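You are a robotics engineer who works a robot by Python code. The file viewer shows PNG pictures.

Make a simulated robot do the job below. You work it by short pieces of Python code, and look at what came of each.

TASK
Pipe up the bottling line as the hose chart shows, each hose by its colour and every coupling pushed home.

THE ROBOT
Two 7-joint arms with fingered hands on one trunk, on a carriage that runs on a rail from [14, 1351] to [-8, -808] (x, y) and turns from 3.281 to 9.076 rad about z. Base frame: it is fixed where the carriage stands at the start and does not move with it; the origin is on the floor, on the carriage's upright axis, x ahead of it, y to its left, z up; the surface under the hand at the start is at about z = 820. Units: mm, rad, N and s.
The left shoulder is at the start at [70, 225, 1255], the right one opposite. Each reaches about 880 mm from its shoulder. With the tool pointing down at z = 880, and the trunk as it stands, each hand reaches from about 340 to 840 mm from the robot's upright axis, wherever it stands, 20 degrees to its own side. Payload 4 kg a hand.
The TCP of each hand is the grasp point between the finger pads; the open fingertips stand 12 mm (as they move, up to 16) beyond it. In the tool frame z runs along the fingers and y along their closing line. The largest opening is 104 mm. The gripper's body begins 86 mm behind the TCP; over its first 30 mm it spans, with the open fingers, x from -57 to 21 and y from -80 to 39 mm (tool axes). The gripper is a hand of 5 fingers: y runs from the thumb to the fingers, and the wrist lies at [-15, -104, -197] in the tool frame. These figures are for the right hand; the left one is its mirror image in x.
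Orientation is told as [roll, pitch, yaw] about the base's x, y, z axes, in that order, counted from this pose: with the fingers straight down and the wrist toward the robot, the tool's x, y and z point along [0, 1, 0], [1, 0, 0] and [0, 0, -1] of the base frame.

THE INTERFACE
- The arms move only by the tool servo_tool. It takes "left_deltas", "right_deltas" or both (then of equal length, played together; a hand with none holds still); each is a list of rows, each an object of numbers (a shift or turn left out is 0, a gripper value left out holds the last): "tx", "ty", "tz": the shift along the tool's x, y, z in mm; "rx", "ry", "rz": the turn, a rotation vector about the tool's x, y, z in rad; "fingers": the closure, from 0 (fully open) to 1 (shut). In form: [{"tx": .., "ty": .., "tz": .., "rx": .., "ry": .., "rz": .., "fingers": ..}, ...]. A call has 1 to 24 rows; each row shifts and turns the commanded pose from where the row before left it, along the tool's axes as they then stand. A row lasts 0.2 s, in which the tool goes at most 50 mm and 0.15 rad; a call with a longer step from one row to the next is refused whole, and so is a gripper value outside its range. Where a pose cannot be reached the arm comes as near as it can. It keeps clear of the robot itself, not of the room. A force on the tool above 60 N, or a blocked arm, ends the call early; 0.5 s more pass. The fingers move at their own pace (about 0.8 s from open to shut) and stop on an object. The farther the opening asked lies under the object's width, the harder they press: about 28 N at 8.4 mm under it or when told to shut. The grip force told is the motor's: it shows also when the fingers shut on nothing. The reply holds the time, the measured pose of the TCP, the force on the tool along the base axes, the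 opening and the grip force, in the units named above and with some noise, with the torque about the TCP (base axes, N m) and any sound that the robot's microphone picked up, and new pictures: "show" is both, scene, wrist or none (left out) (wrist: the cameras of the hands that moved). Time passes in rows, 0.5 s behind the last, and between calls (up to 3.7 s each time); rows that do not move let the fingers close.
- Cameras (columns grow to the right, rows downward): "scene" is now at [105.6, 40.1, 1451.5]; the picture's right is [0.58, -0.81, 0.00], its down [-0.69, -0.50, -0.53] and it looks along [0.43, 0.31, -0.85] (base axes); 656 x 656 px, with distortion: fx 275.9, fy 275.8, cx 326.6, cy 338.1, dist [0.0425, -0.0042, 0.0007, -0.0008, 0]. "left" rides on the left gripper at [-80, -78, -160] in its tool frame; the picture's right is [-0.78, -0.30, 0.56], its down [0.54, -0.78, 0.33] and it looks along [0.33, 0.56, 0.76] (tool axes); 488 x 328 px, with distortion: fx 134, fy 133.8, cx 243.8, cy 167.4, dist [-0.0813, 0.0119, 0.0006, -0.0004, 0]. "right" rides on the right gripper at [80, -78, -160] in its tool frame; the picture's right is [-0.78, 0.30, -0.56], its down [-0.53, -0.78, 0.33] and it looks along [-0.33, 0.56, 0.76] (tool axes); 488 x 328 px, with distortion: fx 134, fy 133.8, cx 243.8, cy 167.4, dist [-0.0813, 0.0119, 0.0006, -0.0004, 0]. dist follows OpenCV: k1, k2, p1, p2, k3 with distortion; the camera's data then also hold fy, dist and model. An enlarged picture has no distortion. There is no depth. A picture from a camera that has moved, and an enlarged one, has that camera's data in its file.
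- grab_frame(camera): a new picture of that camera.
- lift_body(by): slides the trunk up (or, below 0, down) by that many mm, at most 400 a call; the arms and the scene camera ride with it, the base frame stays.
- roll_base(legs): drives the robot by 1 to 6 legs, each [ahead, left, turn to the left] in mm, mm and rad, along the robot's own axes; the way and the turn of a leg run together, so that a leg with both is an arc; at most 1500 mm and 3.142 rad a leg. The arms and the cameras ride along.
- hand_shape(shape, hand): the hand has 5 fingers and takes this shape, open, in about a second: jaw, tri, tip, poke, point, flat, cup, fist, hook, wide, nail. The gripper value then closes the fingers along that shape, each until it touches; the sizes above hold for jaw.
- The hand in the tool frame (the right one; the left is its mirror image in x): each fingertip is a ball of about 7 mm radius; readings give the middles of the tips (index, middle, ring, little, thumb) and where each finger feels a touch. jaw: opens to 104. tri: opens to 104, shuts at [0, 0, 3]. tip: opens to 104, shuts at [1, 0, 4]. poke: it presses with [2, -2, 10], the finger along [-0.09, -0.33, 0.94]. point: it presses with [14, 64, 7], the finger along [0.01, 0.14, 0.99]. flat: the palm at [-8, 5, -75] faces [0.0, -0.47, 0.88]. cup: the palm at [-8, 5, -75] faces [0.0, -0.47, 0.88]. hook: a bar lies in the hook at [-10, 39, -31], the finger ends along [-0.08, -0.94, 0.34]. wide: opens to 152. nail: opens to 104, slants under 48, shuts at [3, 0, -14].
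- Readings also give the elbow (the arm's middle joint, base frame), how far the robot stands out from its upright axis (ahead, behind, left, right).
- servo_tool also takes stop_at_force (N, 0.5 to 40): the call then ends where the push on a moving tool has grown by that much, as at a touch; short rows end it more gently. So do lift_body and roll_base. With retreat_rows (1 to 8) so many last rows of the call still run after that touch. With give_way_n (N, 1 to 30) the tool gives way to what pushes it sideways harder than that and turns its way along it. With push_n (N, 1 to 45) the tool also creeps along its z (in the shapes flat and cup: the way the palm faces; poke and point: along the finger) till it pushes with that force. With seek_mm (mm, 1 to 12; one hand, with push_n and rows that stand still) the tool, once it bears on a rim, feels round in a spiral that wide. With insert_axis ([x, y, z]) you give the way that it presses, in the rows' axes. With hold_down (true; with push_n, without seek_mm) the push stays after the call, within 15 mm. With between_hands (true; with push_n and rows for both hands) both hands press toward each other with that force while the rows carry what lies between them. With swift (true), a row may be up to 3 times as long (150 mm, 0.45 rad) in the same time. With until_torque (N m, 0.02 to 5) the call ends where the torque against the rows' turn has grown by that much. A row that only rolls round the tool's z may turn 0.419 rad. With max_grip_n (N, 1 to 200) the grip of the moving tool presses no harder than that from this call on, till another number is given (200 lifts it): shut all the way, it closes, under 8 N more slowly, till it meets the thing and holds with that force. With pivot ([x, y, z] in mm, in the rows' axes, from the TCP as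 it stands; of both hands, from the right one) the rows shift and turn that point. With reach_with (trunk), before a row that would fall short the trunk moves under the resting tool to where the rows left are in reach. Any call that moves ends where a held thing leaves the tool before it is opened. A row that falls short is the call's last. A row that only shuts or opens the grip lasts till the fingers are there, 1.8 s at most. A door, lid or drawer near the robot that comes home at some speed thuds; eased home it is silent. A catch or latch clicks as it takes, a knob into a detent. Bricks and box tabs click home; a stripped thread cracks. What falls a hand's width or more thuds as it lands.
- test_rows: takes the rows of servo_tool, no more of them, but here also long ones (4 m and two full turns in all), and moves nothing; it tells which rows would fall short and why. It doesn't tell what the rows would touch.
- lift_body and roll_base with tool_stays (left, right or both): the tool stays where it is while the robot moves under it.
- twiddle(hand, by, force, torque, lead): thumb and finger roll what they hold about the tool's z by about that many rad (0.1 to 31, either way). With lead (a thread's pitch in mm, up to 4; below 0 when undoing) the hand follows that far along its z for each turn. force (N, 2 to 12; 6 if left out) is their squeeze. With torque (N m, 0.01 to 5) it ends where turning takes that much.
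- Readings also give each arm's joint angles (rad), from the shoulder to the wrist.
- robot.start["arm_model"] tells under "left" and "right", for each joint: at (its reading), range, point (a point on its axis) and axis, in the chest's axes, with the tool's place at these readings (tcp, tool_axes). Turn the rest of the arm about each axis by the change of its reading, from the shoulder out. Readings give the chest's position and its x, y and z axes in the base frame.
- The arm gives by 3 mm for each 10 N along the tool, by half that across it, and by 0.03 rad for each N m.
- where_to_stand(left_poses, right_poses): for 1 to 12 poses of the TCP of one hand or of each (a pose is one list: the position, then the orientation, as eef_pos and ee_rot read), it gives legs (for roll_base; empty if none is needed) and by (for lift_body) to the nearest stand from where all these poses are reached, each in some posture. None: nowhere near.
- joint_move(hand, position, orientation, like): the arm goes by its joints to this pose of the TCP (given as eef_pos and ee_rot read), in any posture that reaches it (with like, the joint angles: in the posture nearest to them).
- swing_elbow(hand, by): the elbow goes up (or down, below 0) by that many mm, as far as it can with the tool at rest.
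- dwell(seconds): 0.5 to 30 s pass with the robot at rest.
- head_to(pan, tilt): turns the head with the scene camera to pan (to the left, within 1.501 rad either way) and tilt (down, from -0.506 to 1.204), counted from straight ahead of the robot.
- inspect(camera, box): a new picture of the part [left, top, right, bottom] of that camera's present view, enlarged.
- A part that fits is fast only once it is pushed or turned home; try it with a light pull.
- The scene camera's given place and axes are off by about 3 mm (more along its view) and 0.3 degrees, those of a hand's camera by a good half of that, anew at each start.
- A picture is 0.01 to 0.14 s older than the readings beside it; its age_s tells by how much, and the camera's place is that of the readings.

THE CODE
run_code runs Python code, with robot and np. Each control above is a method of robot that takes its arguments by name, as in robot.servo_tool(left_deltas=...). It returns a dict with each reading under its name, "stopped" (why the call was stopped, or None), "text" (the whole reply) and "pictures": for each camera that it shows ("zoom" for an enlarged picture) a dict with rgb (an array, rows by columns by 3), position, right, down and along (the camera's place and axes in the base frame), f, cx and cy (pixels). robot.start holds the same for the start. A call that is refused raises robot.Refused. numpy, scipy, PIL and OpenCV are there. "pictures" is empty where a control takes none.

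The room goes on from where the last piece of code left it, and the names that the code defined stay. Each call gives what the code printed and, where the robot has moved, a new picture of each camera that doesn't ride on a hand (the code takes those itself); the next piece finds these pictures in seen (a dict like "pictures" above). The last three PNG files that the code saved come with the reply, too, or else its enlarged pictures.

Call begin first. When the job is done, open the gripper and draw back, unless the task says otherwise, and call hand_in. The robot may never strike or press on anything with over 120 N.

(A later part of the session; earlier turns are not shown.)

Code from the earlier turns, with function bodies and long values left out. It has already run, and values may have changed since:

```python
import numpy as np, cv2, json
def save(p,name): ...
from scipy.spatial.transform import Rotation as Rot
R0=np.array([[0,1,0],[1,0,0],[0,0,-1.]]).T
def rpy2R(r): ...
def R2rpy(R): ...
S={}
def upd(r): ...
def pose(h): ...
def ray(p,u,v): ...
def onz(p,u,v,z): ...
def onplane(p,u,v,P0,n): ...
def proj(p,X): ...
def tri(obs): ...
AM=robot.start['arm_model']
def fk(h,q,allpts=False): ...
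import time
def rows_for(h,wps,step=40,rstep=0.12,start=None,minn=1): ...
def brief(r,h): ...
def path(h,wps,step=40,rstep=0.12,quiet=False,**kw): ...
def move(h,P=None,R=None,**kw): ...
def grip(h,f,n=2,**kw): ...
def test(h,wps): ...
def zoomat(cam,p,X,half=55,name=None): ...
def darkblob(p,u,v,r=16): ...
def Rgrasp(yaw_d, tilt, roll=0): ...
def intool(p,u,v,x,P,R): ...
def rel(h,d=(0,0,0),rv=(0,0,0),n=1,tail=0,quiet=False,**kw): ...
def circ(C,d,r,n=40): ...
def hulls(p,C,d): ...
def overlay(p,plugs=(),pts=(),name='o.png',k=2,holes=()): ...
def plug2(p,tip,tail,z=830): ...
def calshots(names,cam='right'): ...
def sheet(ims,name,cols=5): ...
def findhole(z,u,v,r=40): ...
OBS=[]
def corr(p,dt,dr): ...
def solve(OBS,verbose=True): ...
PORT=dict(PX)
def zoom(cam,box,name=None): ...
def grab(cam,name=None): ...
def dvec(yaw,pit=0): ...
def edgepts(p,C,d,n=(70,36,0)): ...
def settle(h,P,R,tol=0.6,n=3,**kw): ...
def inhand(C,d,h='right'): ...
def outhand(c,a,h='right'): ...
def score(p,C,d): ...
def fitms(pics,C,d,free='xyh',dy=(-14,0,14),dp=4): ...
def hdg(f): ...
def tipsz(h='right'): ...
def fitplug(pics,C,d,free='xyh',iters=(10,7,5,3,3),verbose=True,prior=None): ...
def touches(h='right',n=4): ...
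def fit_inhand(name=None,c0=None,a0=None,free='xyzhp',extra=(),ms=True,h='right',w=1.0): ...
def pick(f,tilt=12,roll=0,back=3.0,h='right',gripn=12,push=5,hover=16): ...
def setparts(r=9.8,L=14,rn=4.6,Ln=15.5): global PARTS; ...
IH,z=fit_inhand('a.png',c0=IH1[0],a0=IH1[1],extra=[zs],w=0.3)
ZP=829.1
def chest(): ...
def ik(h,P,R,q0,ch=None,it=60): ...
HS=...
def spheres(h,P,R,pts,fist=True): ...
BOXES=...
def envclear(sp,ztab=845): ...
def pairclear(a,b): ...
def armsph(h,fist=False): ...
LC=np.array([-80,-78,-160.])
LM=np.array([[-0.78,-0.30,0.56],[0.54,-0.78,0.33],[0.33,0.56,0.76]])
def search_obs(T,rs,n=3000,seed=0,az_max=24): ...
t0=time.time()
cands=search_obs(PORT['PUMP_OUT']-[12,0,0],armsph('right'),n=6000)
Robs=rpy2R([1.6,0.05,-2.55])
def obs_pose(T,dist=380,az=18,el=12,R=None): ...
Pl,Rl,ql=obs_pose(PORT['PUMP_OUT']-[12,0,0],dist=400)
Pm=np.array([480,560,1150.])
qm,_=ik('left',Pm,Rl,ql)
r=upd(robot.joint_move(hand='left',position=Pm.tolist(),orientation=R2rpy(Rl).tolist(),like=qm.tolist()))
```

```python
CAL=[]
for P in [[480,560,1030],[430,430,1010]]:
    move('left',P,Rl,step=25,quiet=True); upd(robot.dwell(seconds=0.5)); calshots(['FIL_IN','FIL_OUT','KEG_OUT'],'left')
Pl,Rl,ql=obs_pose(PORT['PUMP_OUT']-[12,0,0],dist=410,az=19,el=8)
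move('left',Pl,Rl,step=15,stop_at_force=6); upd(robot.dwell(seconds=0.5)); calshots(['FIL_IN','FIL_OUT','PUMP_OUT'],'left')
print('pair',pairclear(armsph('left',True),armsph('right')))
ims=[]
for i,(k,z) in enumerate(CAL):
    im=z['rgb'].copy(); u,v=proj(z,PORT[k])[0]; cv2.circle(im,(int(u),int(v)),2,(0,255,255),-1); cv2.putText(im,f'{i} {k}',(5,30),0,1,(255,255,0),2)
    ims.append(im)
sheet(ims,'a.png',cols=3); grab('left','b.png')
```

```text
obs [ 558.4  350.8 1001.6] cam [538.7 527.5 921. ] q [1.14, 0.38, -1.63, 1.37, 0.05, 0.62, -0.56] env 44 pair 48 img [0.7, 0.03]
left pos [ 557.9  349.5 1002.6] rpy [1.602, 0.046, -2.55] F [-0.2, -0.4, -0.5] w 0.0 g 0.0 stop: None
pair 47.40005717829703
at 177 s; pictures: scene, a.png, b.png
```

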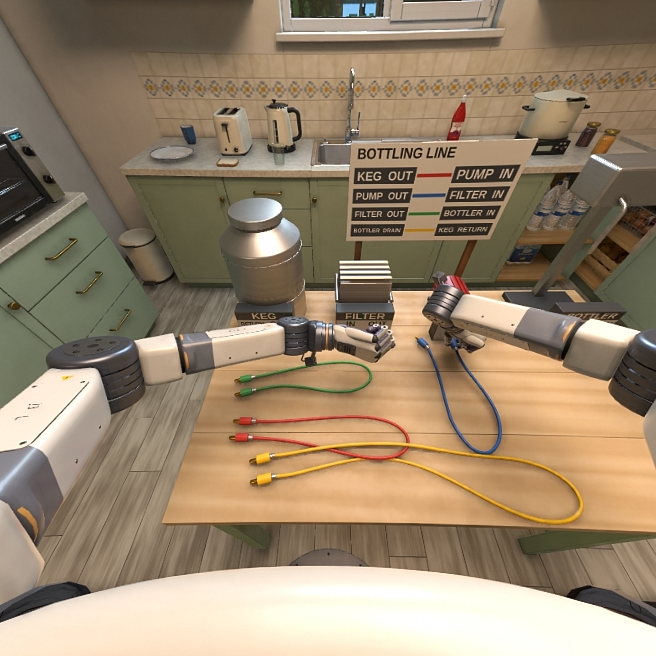

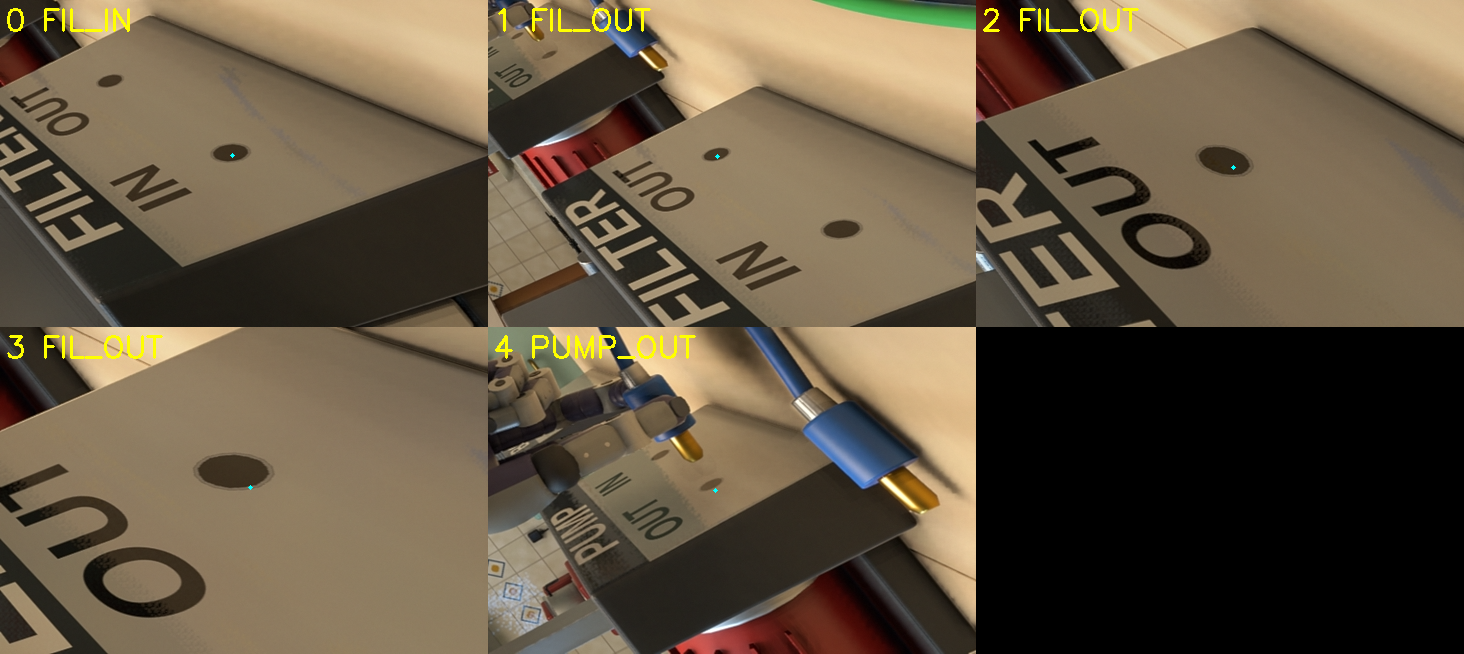

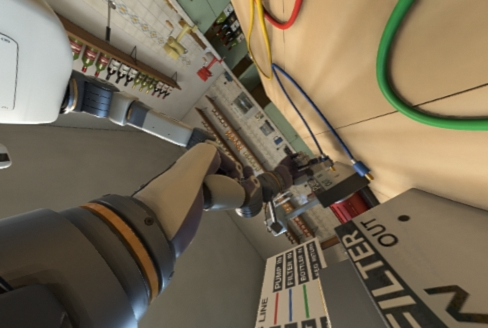

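```python
for k,z in CAL:
    u,v=proj(z,PORT[k])[0]; OBS.append(('left',k,z)+findhole(z,u-4,v-4,r=55 if k!='PUMP_OUT' else 22)+('C',))
OBS.append(('left','PUMP_IN',CAL[4][1],660-488,455-328,'C'))
CC2,PX2=solve(OBS,verbose=False); print({k:(a,b*1000) for k,(a,b) in CC2.items()}); print({k:PX2[k]-PORT[k] for k in PORT})
CC=CC2; PORT=dict(PX2)
def upright(p,X,fov_mm=110,size=(700,500)):
    o=np.array(p['position']); a=np.array(X)-o; D=np.linalg.norm(a); a/=D
    r=np.cross(a,[0,0,1.]); r/=np.linalg.norm(r); d=np.cross(a,r); f=size[0]*D/fov_mm
    q=dict(position=o,right=r,down=d,along=a,f=f,cx=size[0]/2,cy=size[1]/2)
    K=lambda p:np.array([[p['f'],0,p['cx']],[0,p.get('fy',p['f']),p['cy']],[0,0,1.]])
    Mp=np.linalg.inv(np.array([p['right'],p['down'],p['along']],float).T)
    H=K(p)@Mp@np.array([r,d,a]).T@np.linalg.inv(K(q))
    q['rgb']=cv2.warpPerspective(p['rgb'],H,size,flags=cv2.INTER_CUBIC|cv2.WARP_INVERSE_MAP); return q
def leftview(port,lock=True):
    pl=grab('left'); z=zoomat('left',pl,PORT[port]-[22,0,0],half=40)
    if lock:
        u,v=proj(z,PORT[port])[0]; uu,vv=findhole(z,u,v,r=18); o,d=ray(z,uu,vv)
        e=(PORT[port]-o)-d*np.dot(PORT[port]-o,d); print('left lock shift',e)
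        if np.linalg.norm(e)<3.5: z['position']=z['position']+e
    return z
def measure(port,IH,lock=True,scene=False,ms=False):
    zl=leftview(port,lock); ex=[zl]
    if scene: ex.append(zoomat('scene',grab('scene'),pose('right')[0],half=55))
    IH,z=fit_inhand('a.png',c0=IH[0],a0=IH[1],extra=ex,w=0.15,ms=ms)
    C,d=outhand(*IH); tip=C+30*d
    print('tip - port',tip-PORT[port],'yaw %.1f pitch %.1f'%(hdg((C,d)),np.degrees(np.arcsin(d[2]))))
    overlay(upright(zl,PORT[port]-[25,0,0]),[(C,d)],holes=[PORT[port]],name='b.png',k=1)
    return IH
IH=measure('PUMP_OUT',IH,ms=True)
```

```text
{'right': (array([ 0.5,  2.1, -1. ]), array([ 2.1, -3.4,  5. ])), 'scene': (array([ 0.1, -0. ,  3.5]), array([-1.6, -7.3,  0.8])), 'left': (array([ 2.9,  3.3, -0.5]), array([-1.3, -3. , -4.4]))}
{'KEG_RET': array([ 0.1, -0. , -0. ]), 'KEG_OUT': array([ 0.1, -0.1, -0. ]), 'FIL_IN': array([ 0.3, -0. , -0.1]), 'FIL_OUT': array([-0. , -0.2,  0. ]), 'PUMP_OUT': array([-0.2, -0.2,  0.1]), 'PUMP_IN': array([-0.3, -0.2, -0. ]), 'BOT_IN': array([-0.1, -0.1, -0. ]), 'BOT_DR': array([-0.1, -0.2, -0. ])}
left lock shift [0. 0. 0.]
contacts [[8.6, 7.2, 4.7], [-9.2, 7.8, 4.0], [-0.2, -11.2, 4.2]] tips [[10.1, 10.2, 4.1], [-8.5, 12.5, 4.7], [-0.3, -17.5, 3.6]]
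fit [637.1 148.3 862.3] yaw 5.0 pitch 1.7 med res 0.47 n 138
in hand [ 1.4 -3.5  4.6] tilt 10.5 skew -5.1
tip - port [-15.7   7.5  -0.8] yaw 5.0 pitch 1.7
at 179 s; pictures: scene, a.png, b.png
```

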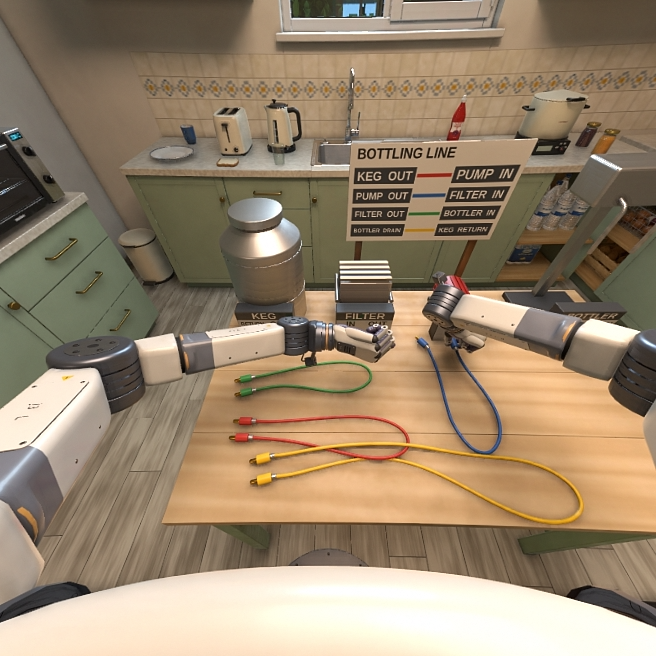

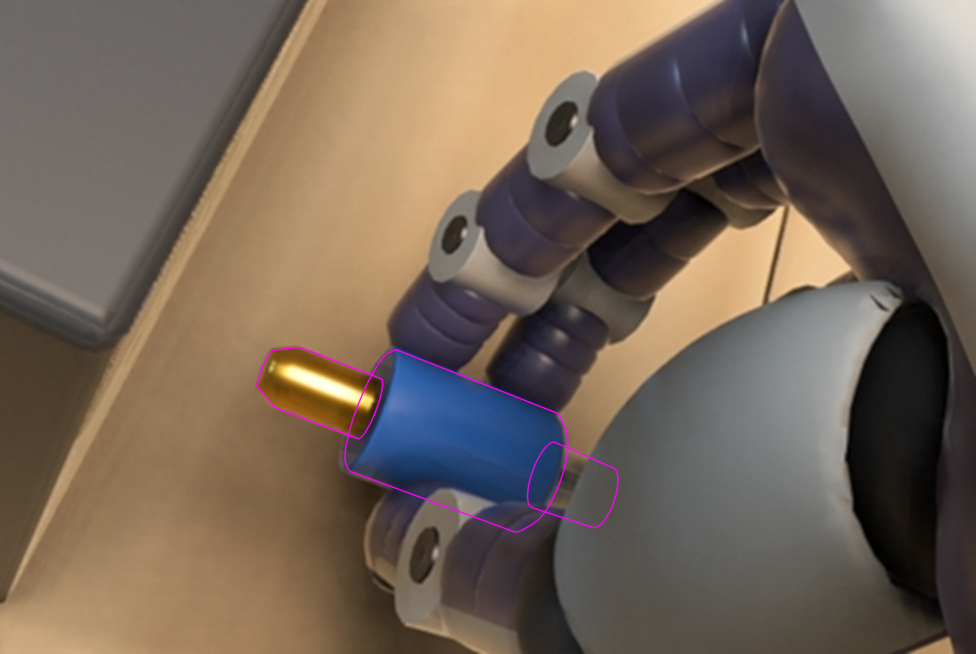

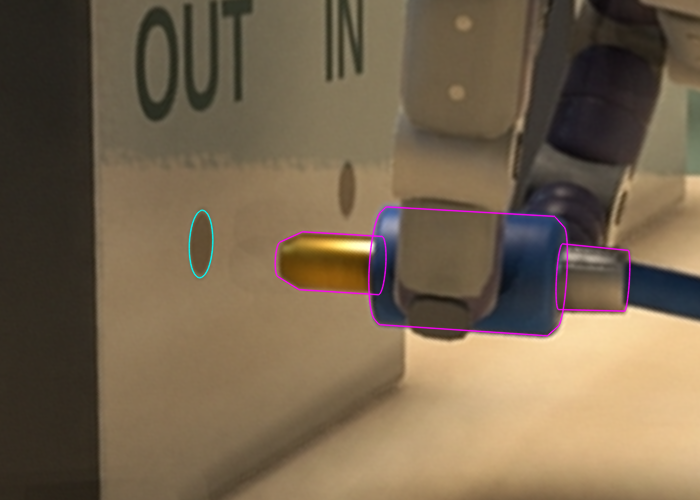

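```python
NRM=dvec(-0.6)
def align(port,IH,gap=5,gain=1.0,n=5,rot=True,off=(0,0,0)):
    P,R=pose('right'); C,d=outhand(*IH); tip=C+30*d
    w=np.cross(d,NRM) if rot else np.zeros(3)
    dR=Rot.from_rotvec(w).as_matrix()
    P1=PORT[port]+np.array(off)-gap*NRM+dR@(P-tip)
    rel('right',(P1-P)*gain,w,n=n,tail=2,quiet=True,stop_at_force=4)
    upd(robot.dwell(seconds=0.5)); C,d=outhand(*IH); print('pred tip-port',C+30*d-PORT[port],'yaw %.1f pitch %.1f'%(hdg((C,d)),np.degrees(np.arcsin(d[2]))))
align('PUMP_OUT',IH,gap=7)
align('PUMP_OUT',IH,gap=4,gain=0.8,n=3,rot=False)
IH=measure('PUMP_OUT',IH)
```

```text
pred tip-port [-6.4 -1.1  0.8] yaw -0.8 pitch -0.1
pred tip-port [-4.6 -0.   2. ] yaw -0.8 pitch -0.1
left lock shift [ 0.1  0.  -0.1]
contacts [[8.9, 7.4, 5.0], [-9.2, 7.8, 4.2], [-0.2, -10.9, 4.2]] tips [[10.1, 10.2, 4.1], [-8.5, 12.5, 4.7], [-0.3, -17.5, 3.6]]
fit [647.8 143.9 863.4] yaw -0.3 pitch 0.1 med res 0.46 n 119
in hand [ 0.7 -3.6  7.1] tilt 10.3 skew -5.6
tip - port [-4.9  0.4 -0.5] yaw -0.3 pitch 0.1
at 185 s; pictures: scene, a.png, b.png
```

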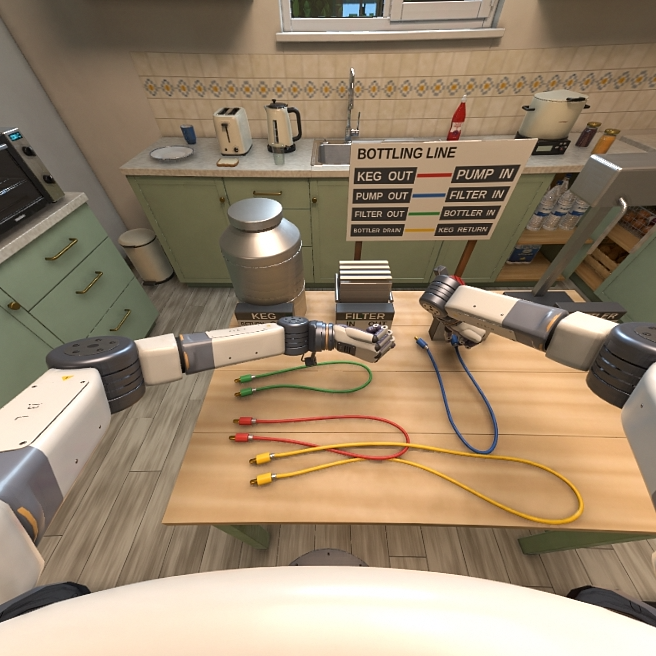

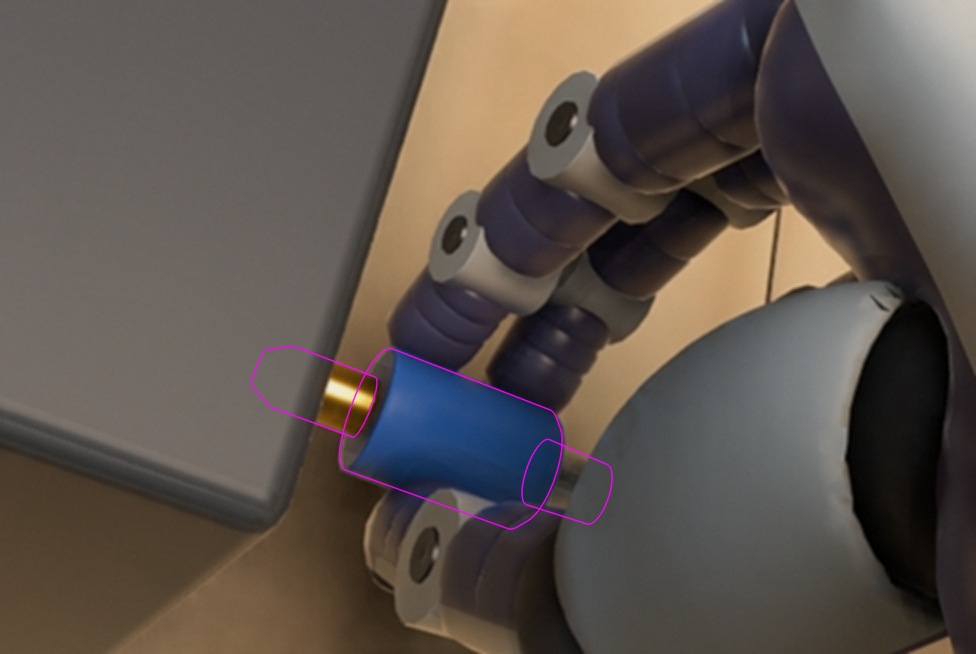

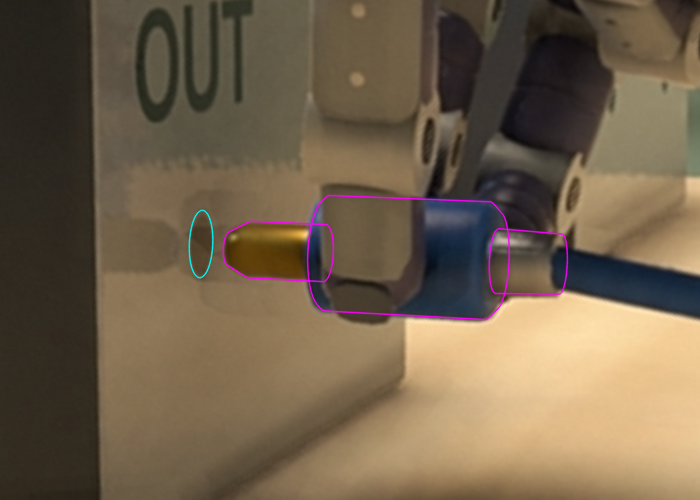

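```python
def look(port,name='b.png',IHd=None):
    zl=leftview(port,lock=False); u=upright(zl,PORT[port]-[25,0,0])
    overlay(u,[outhand(*IHd)] if IHd is not None else [],name=name,k=1); return zl
r=rel('right',NRM*14+[0,0,0.3],n=10,tail=2,stop_at_force=5)
r=upd(robot.dwell(seconds=1)); print(r['right_mean force'],r['right_moment'],pose('right')[0])
look('PUMP_OUT')
```

```text
right pos [657.4 142.1 868.7] rpy [0.18, 0.001, -1.676] F [-5.2, -0.8, -1.1] w 13.3 g 11.8 stop: None
    right_touch: [[8.0, 7.6, 3.5], [-8.5, 8.7, 3.9], -, -, [-1.0, -10.9, 2.9]]
[-4.42, -0.6, -0.7] [-0.04, -0.01, 0.03] [657.3 142.3 868.6]
at 189 s; pictures: scene, b.png
```

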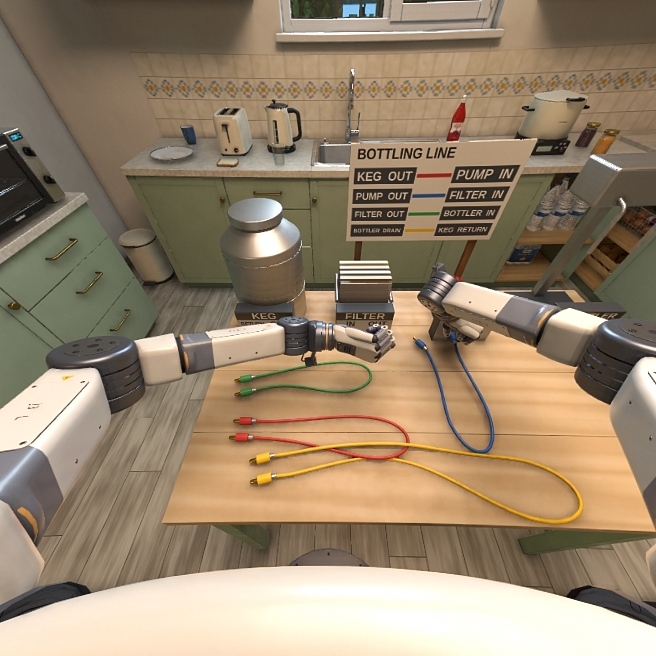

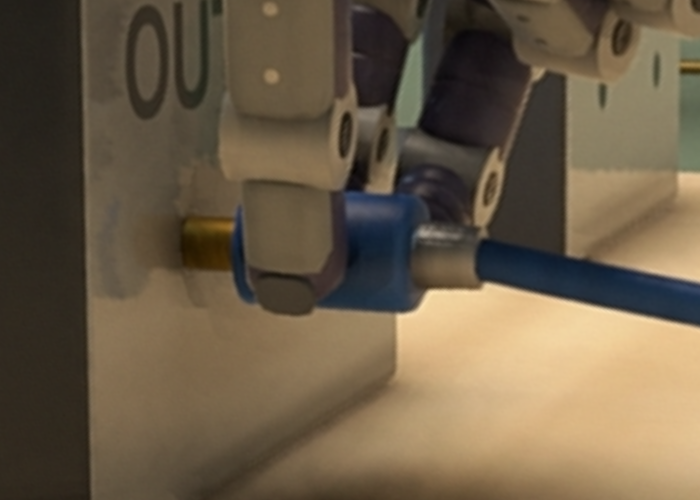

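```python
def pushin(F,n=8,h='right',**kw):
    P,R=pose(h); ax=(R.T@NRM).tolist()
    r=upd(robot.servo_tool(**{h+'_deltas':[{}]*n},push_n=F,insert_axis=ax,**kw)); brief(r,h)
    print('moved',pose(h)[0]-P,'mean',r.get(h+'_mean force')); print('\n'.join(r['text'].split('\n')[-3:]))
    return r
grip('right',1.0,n=2,max_grip_n=25)
r=pushin(10,n=10)
look('PUMP_OUT')
```

```text
right pos [658.6 141.1 868.4] rpy [0.18, 0.001, -1.676] F [-4.5, 0.2, -0.5] w 11.5 g 25.2 stop: None
    right_touch: [[6.5, 6.5, 4.9], [-8.2, 9.0, 3.0], -, -, [-0.2, -11.1, 3.1]]
right pos [663.3 140.5 870.1] rpy [0.179, 0.001, -1.676] F [-9.6, 0.3, 0.1] w 10.6 g 24.9 stop: None
    right_touch: [[8.1, 7.6, 4.8], [-10.5, 9.6, 3.8], -, -, [-1.3, -11.0, 2.5]]
moved [ 4.7 -0.6  1.7] mean [-5.11, 1.08, 0.05]
chest position: [3.9, 501.1, 1252.0]
chest axes: [[1.0, -0.0095, 0.0013], [0.0095, 1.0, -0.0001], [-0.0013, 0.0001, 1.0]]
head pan, tilt: [0.002, 0.848]
at 192 s; pictures: scene, b.png
```

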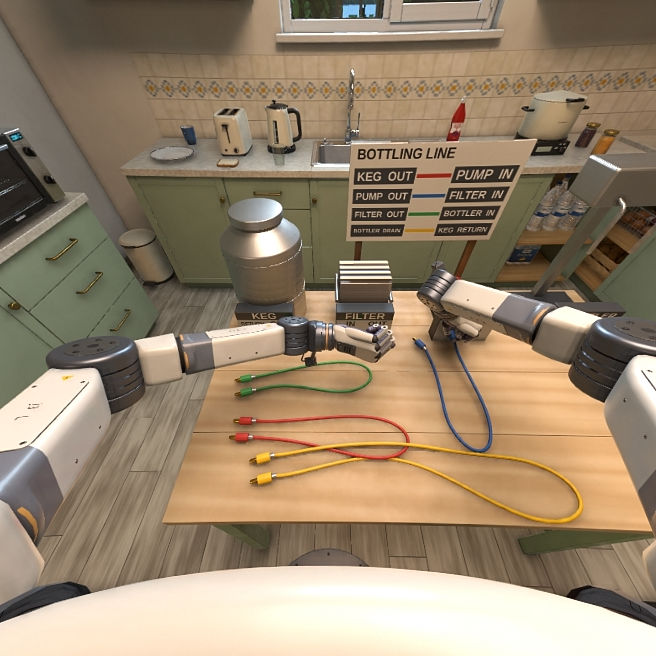

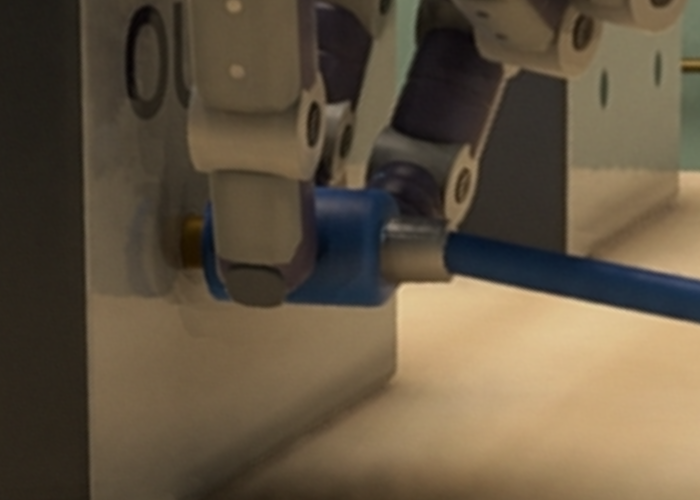

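```python
r=pushin(18,n=10)
look('PUMP_OUT')
```

```text
right pos [668.3 139.  870.6] rpy [0.175, 0.001, -1.678] F [-15.7, 2.0, -0.6] w 10.5 g 25.0 stop: None
    right_touch: [[9.2, 8.6, 7.4], [-10.3, 7.7, 2.4], -, -, [-1.8, -11.3, 3.5]]
    heard: snap
moved [ 5.  -1.5  0.5] mean [-13.36, 1.05, 0.04]
chest axes: [[1.0, -0.0095, 0.0026], [0.0095, 1.0, -0.0005], [-0.0026, 0.0005, 1.0]]
head pan, tilt: [0.002, 0.848]
heard: snap
at 194 s; pictures: scene, b.png
```

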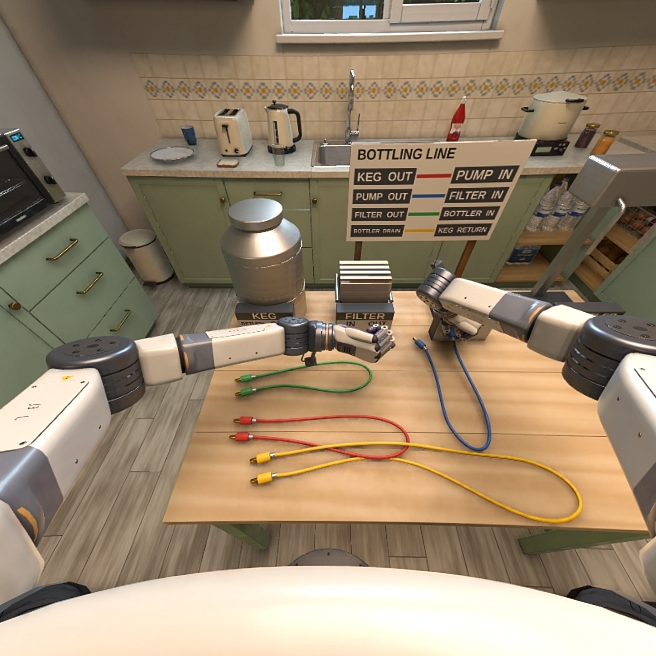

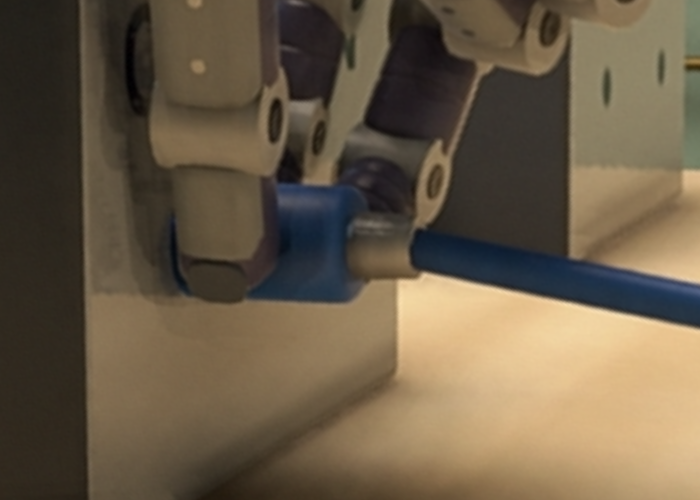

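```python
def meanF(h='right',s=1.0):
    r=upd(robot.dwell(seconds=s)); return np.array(r[h+'_mean force'])
def pulltest(h='right',target=3.0):
    for i in range(10):
        F=meanF(h,0.5); print('  F',F,pose(h)[0])
        if F[0]>=target-0.8: break
        d=-min(max((target-F[0])*0.16,0.4),2.0)
        rel(h,NRM*d+np.array([0,np.clip(F[1]*0.1,-.5,.5),np.clip(F[2]*0.15,-.5,.5)]),n=1,quiet=True)
pulltest()
look('PUMP_OUT','a.png')
def release(h='right',back=18,up=45,f=0.70):
    rel(h,NRM*0.4,quiet=True)
    grip(h,f,n=2,max_grip_n=200)
    rel(h,-NRM*6+[0,0,12],n=3,quiet=True,stop_at_force=5)
    rel(h,-NRM*(back-6)+[0,0,up-12],n=4,tail=1)
release(back=45)
look('PUMP_OUT','b.png')
ph=grab('right'); zoomat('right',ph,PORT['PUMP_OUT']+[0,30,-10],half=70,name='c.png')
```

```text
F [-16.2   2.8   0.5] [668.4 139.  870.5]
  F [-11.4   1.5   1.5] [668.  139.5 870.4]
  F [-8.8  1.5 -0.2] [667.9 139.5 870.5]
  F [-3.9  0.1 -0.3] [667.8 141.1 870.3]
  F [-1.2 -0.5 -0.6] [667.6 141.1 870.4]
  F [-0.6 -0.3  1.3] [667.6 141.1 870.1]
  F [2.1 1.4 0.2] [667.4 141.  870.2]
  F [2.7 0.3 0.1] [667.4 141.  870.2]
right pos [667.9 140.3 868.9] rpy [0.183, 0.001, -1.675] F [0.1, 0.0, -0.4] w 31.1 g 0.1 stop: None
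right pos [622.  141.4 916.6] rpy [0.185, 0.001, -1.675] F [-0.1, 0.6, 0.8] w 31.1 g 0.1 stop: None
at 205 s; pictures: scene, a.png, b.png, c.png
```

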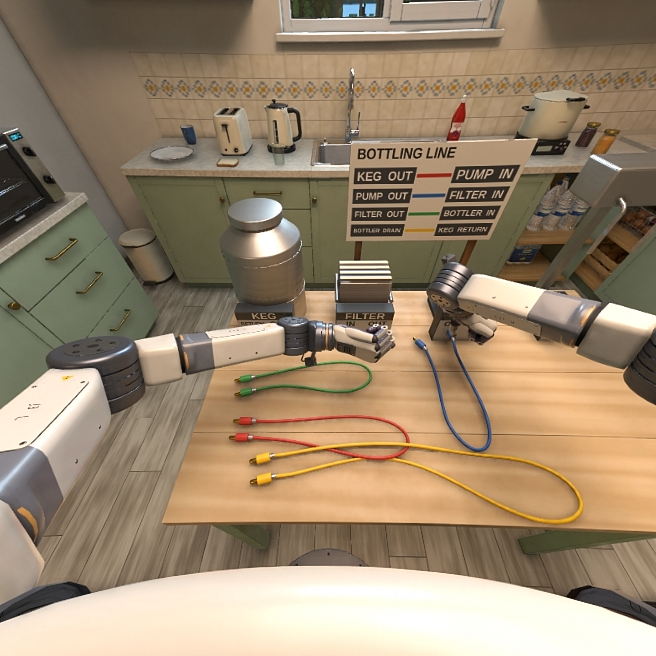

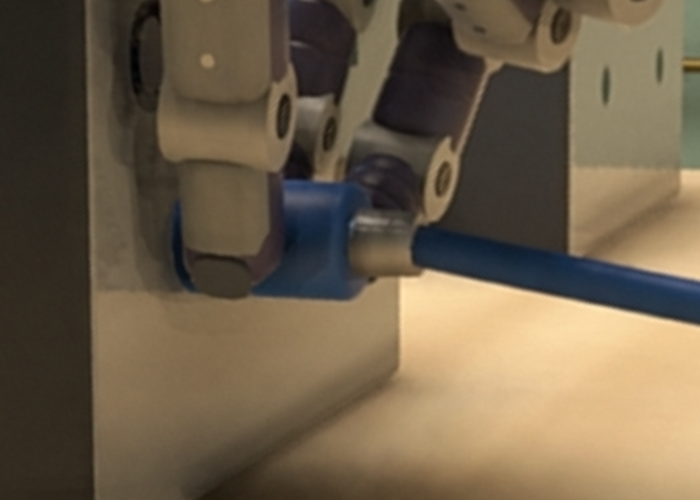

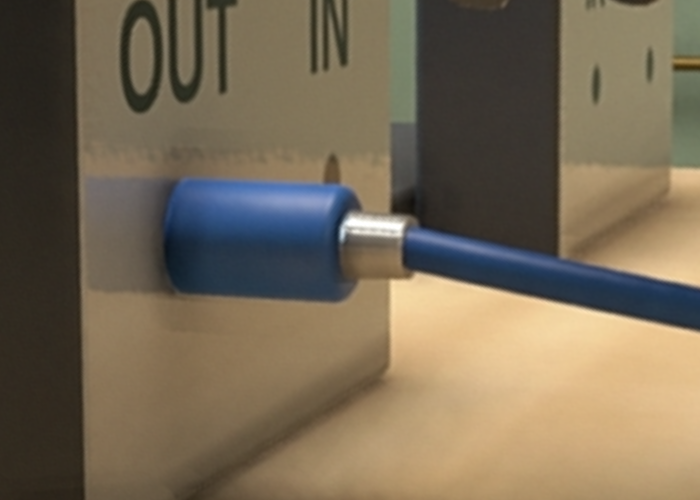

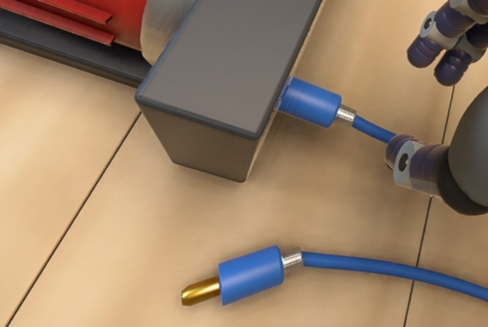

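```python
zh=zoomat('right',ph,[665,240,829],half=50)
zc=zoomat('right',ph,PORT['PUMP_OUT']+[0,30,-10],half=70)
B1=plug2(zc,(183,296),(302,258),ZP); B1=fitplug([zh],*B1); overlay(zh,[B1],name='a.png',k=1.5)
move('left',[430,720,1120],Rl,step=35)
p=grab('scene'); zs=zoomat('scene',p,[560,280,830],half=90,name='b.png')
```

```text
plug [663.2 223.8 829.1] heading 29.0 len 53.7
fit [663.7 223.8 829.1] yaw 30.9 pitch 0.0 med res 0.45 n 81
left pos [ 431.9  721.2 1121.4] rpy [1.596, 0.047, -2.552] F [-0.2, 1.0, 0.4] w 0.0 g 0.1 stop: None
at 208 s; pictures: scene, a.png, b.png
```

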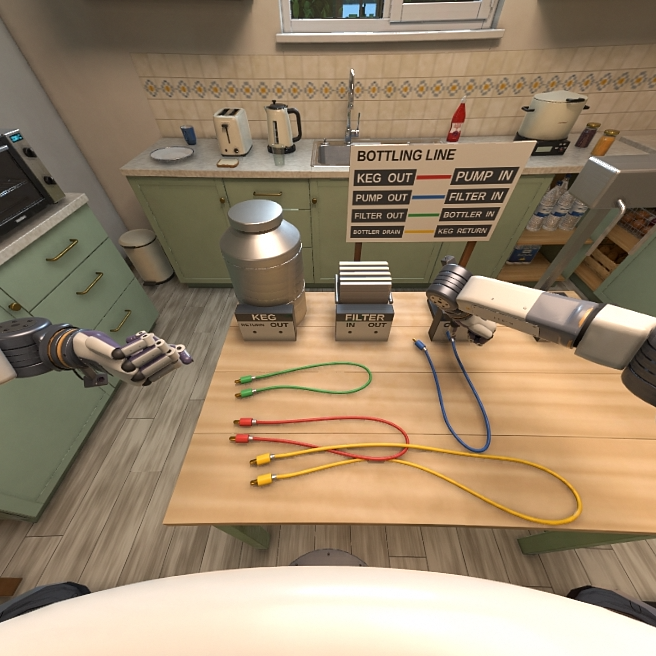

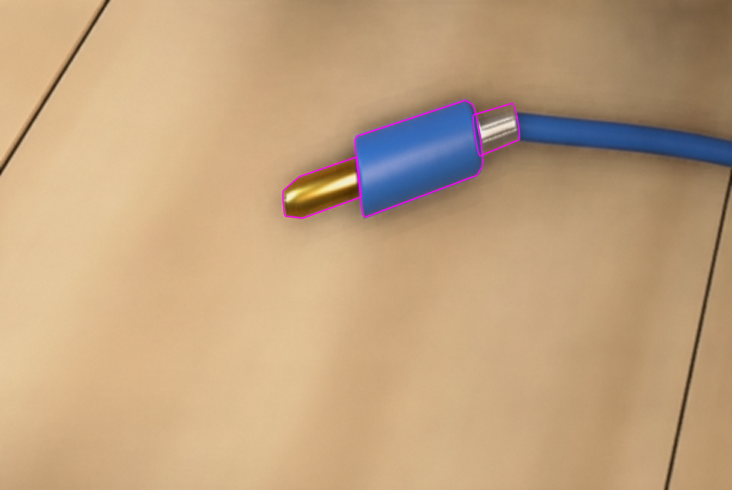

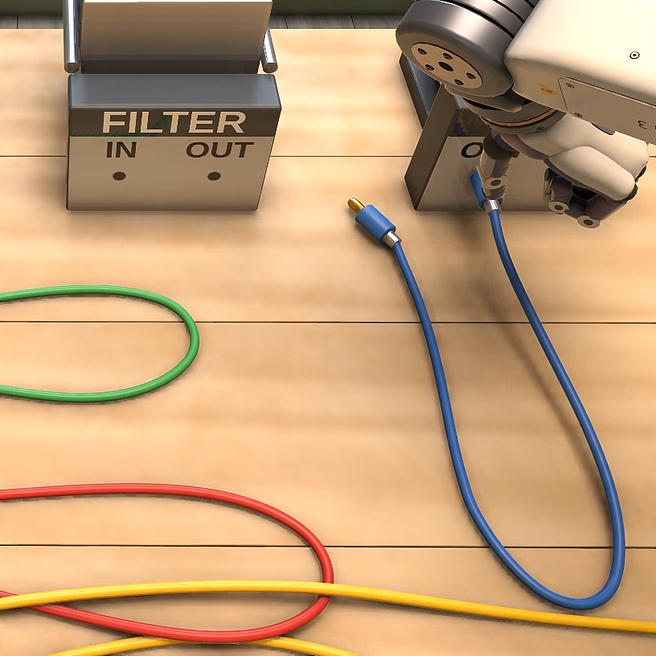

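```python
Rp=Rgrasp(3,12,2)
grip('right',0.68)
path('right',[([625,224,915],Rp),([660,224,890],Rp)],step=12,rstep=0.06,stop_at_force=4)
r=move('right',[660.5,223.5,853],Rp,step=4,stop_at_force=3)
upd(robot.dwell(seconds=0.5)); print(pose('right')[0])
z=zoom('right',[180,120,320,230]); f=fitplug([z],*B1); overlay(z,[f],name='a.png'); inhand(*f)
```

```text
right pos [622.2 142.2 915.4] rpy [0.183, 0.001, -1.675] F [0.5, 0.1, 0.8] w 32.1 g 0.0 stop: None
right pos [659.6 224.3 889.6] rpy [0.206, -0.034, -1.516] F [-0.3, -0.1, 0.5] w 32.1 g 0.1 stop: None
right pos [662.5 223.1 852. ] rpy [0.215, -0.035, -1.517] F [-0.8, -0.2, -0.8] w 32.1 g 0.0 stop: None
[662.3 223.  852.1]
fit [664.2 225.5 829.1] yaw 30.5 pitch 0.0 med res 0.44 n 77
in hand [-2.9 -3.2 22.8] tilt 11.3 skew -27.4
at 218 s; pictures: scene, a.png
```

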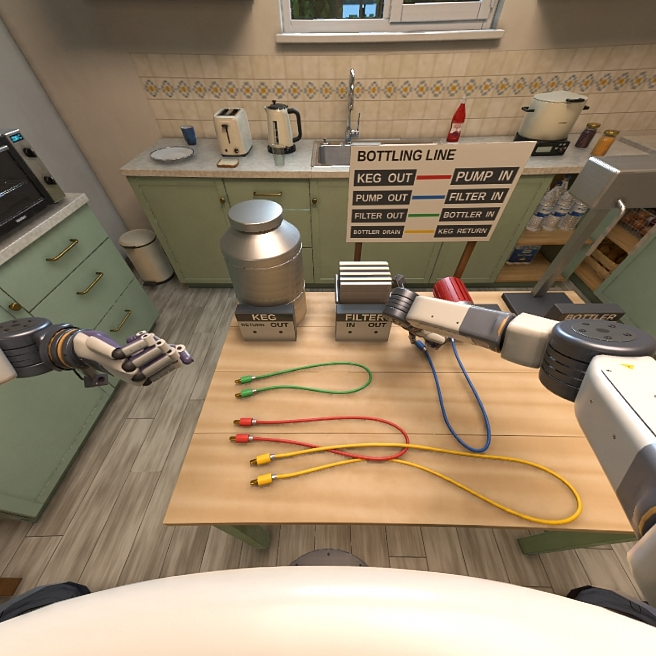

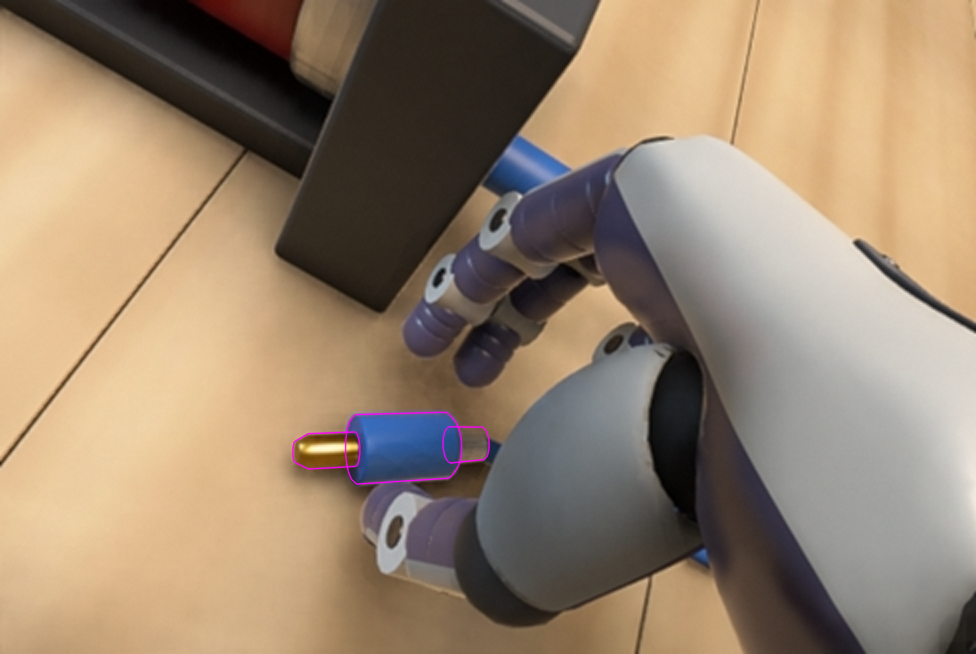

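```python
r=rel('right',(-0.5,1.5,-22),n=11,stop_at_force=3); tipsz()
rel('right',(0,8,0.8),n=3,tail=1,stop_at_force=4)
grip('right',0.80); tipsz()
z=zoom('right',[195,150,290,214]); P,R=pose('right')
f=fitms([z],[666,P[1],ZP],dvec(12),dy=(-10,0,10),dp=3); overlay(z,[f],name='a.png'); inhand(*f)
```

```text
right pos [658.6 222.9 832.8] rpy [0.215, -0.035, -1.517] F [0.8, 0.1, -0.6] w 32.5 g 0.1 stop: stopped in row 11 (right hand): the force on the tool changed by as much as was asked; the commanded pose now lies on the row's line, as far along as the tool got
tips tool [[8.2, 24.0, 3.7], [-8.8, 24.3, 4.1], [0.4, -24.2, 2.8]] z [831.8 827.8 829.3]
right pos [660.1 233.  833. ] rpy [0.215, -0.035, -1.517] F [0.1, -0.5, 0.2] w 32.5 g 0.0 stop: None
right pos [660.  232.6 833.5] rpy [0.216, -0.035, -1.517] F [-1.2, -0.3, 1.1] w 19.1 g 0.9 stop: None
    right_touch: [[7.6, 9.4, 4.8], [-5.9, 11.4, 4.9], -, -, [1.3, -9.2, 3.9]]
tips tool [[8.3, 14.9, 4.0], [-9.0, 16.8, 4.7], [0.1, -16.0, 2.0]] z [831.9 827.6 831. ]
score 17.7 fit [666.5 233.4 829.1] yaw 13.2 pitch 0.0 med res 0.47 n 75
in hand [ 5.4 -0.6  5.7] tilt 12.0 skew -10.1
at 223 s; pictures: scene, a.png
```

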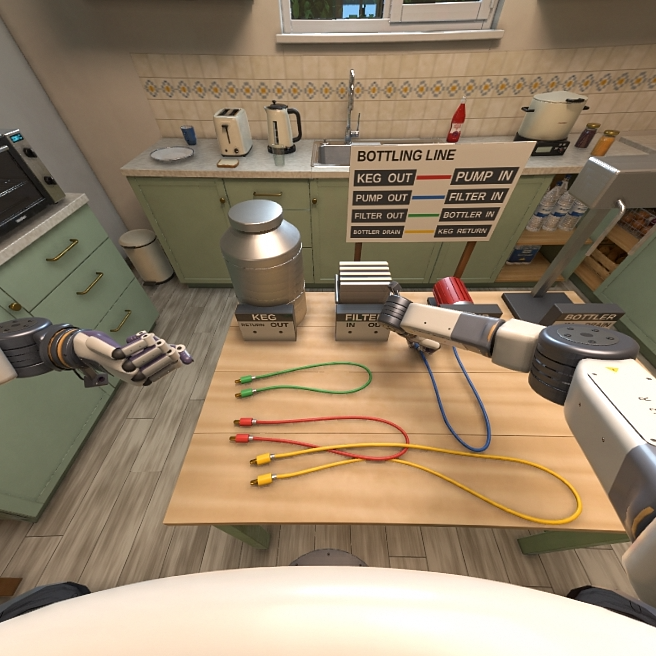

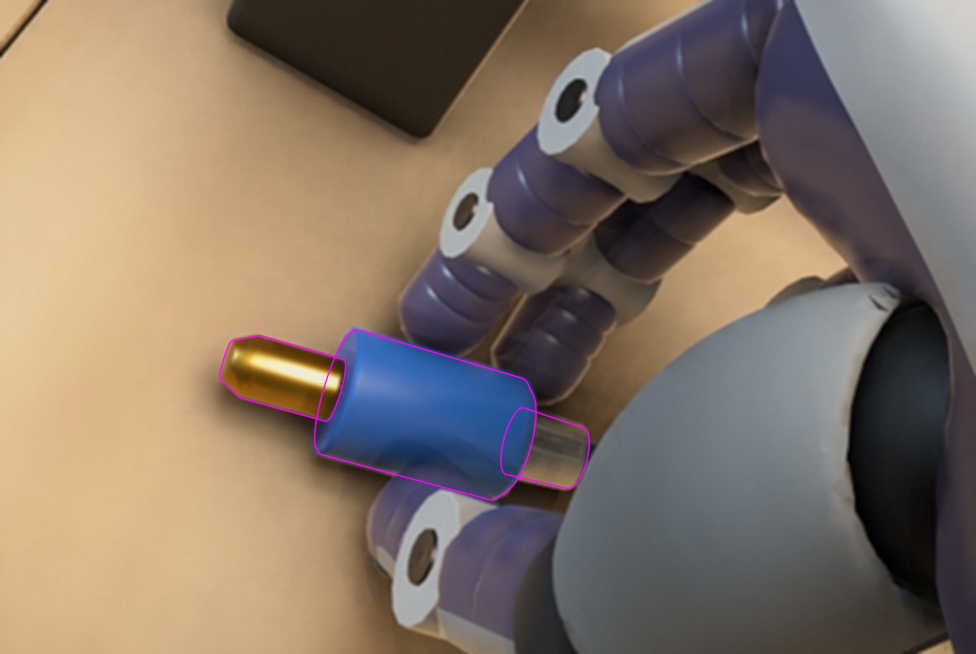

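```python
grip('right',0.74)
rel('right',(3.5,0.5,0.3),n=2,tail=2)
z=zoom('right',[195,150,290,214]); f=fitplug([z],*f); inhand(*f)
def closeon(h='right',gripn=12,push=5):
    r=upd(robot.servo_tool(**{h+'_deltas':[{}]*4},push_n=push)); brief(r,h); tipsz(h)
    r=upd(robot.servo_tool(**{h+'_deltas':[{'fingers':1.0},{},{},{}]},push_n=push,max_grip_n=gripn)); brief(r,h); tipsz(h)
closeon()
z=zoom('right',[195,150,290,214]); f=fitms([z],f[0],dvec(6),dy=(-6,0,6),dp=3); overlay(z,[f],name='a.png'); IH=inhand(*f)
```

```text
right pos [660.2 232.8 833. ] rpy [0.215, -0.035, -1.517] F [-0.3, 0.4, 0.7] w 29.1 g 0.0 stop: None
right pos [663.9 232.3 834.5] rpy [0.215, -0.035, -1.517] F [-0.2, -1.1, -0.1] w 29.1 g 0.0 stop: None
fit [667.5 234.  829.1] yaw 13.0 pitch 0.0 med res 0.47 n 80
in hand [ 2.5 -1.7  6. ] tilt 12.0 skew -9.9
right pos [665.6 232.9 832.4] rpy [0.217, -0.039, -1.519] F [0.0, -1.3, 3.8] w 27.9 g 0.1 stop: None
    right_touch: [-, [-13.6, 17.2, 11.1], -, -, [-4.9, -20.4, 10.7]]
tips tool [[9.7, 20.0, 4.2], [-8.3, 21.2, 3.1], [0.1, -18.8, 2.9]] z [831.2 828.4 828.9]
right pos [665.6 232.5 832.6] rpy [0.217, -0.039, -1.519] F [0.3, -1.3, 3.8] w 17.0 g 12.1 stop: None
    right_touch: [[7.1, 9.3, 4.2], [-9.7, 13.1, 5.9], -, -, [0.6, -8.1, 2.6]]
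tips tool [[8.7, 15.3, 3.8], [-8.0, 17.4, 2.5], [0.0, -12.9, 2.1]] z [831.4 829.1 830. ]
score 16.1 fit [665.8 231.5 829.1] yaw 10.5 pitch 0.0 med res 0.46 n 67
in hand [-0.6  0.9  3.5] tilt 12.1 skew -7.5
at 229 s; pictures: scene, a.png
```

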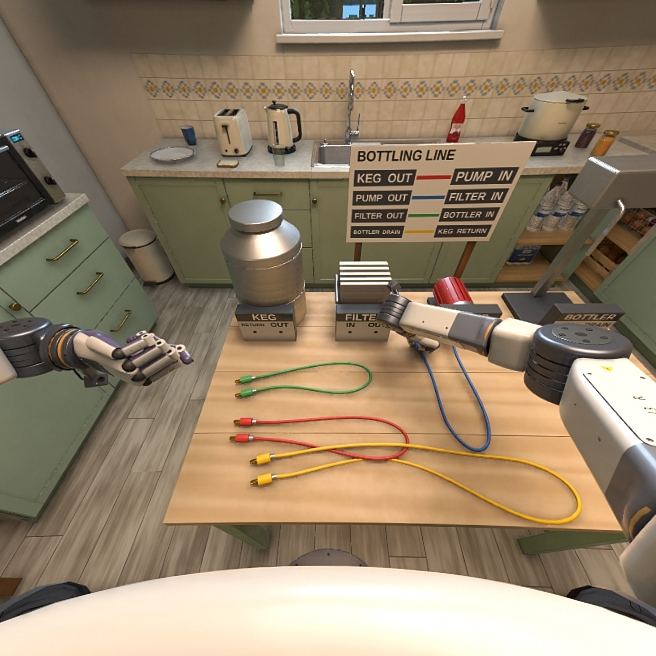

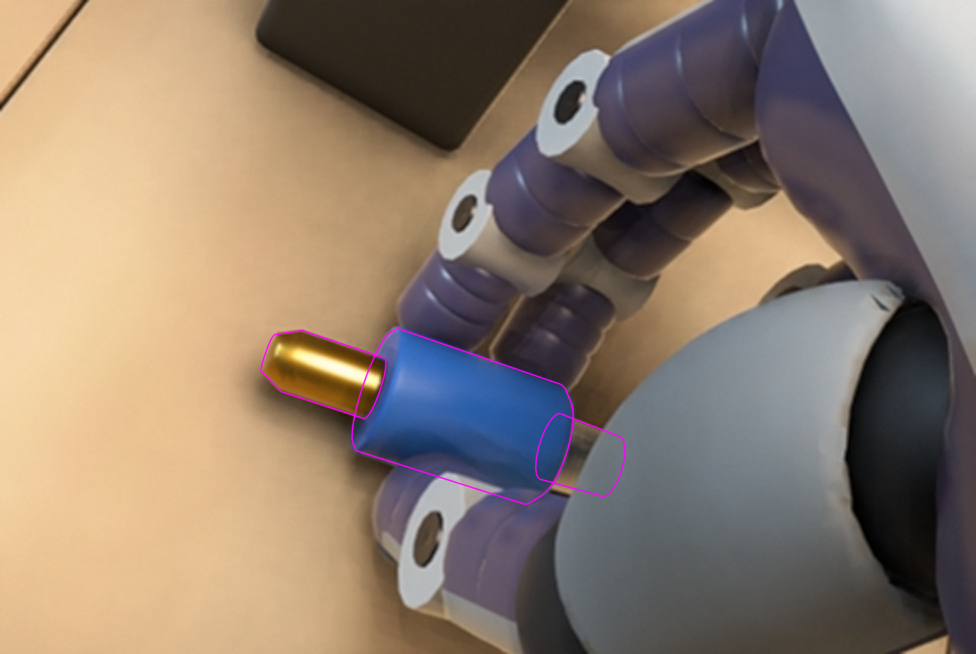

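```python
rel('right',(-2,0,6),n=3); rel('right',(-28,3,32),n=6,tail=1)
move('right',[625,250,872],Rgrasp(-6,12,0),step=8,rstep=0.04)
r=upd(robot.roll_base(legs=[[0,180,0]],stop_at_force=4)); brief(r,'right'); print(S['robot x, y, heading'],meanF(),S['right_joint angles'])
zoom('right',[195,150,290,214],'a.png')
```

```text
right pos [662.7 233.3 837.4] rpy [0.215, -0.035, -1.52] F [-0.2, -0.5, -0.4] w 16.6 g 8.6 stop: None
    right_touch: [[7.4, 10.0, 5.1], [-8.9, 11.2, 3.5], -, -, [1.2, -8.1, 3.5]]
right pos [634.9 235.6 869. ] rpy [0.217, -0.035, -1.52] F [0.8, 0.1, -0.1] w 16.6 g 7.9 stop: None
    right_touch: [[8.2, 10.3, 5.0], [-9.6, 10.8, 3.5], -, -, [1.0, -9.3, 1.9]]
right pos [624.9 248.9 870.9] rpy [0.21, -0.004, -1.678] F [1.1, 1.1, 0.1] w 16.6 g 7.9 stop: None
    right_touch: [[8.2, 9.9, 4.9], [-9.2, 10.6, 2.7], -, -, [0.8, -9.5, 3.1]]
right pos [626.3 425.7 870.9] rpy [0.21, -0.004, -1.678] F [-0.3, 0.0, 0.1] w 16.5 g 7.7 stop: None
    right_touch: [[7.5, 10.0, 4.4], [-9.5, 11.5, 3.2], -, -, [0.7, -8.8, 3.6]]
[8.0, 675.8, -0.005] [-0.1 -0.1 -0.6] [1.229, 0.463, -1.62, 1.293, -2.327, 1.752, -0.508]
at 238 s; pictures: scene, a.png
```

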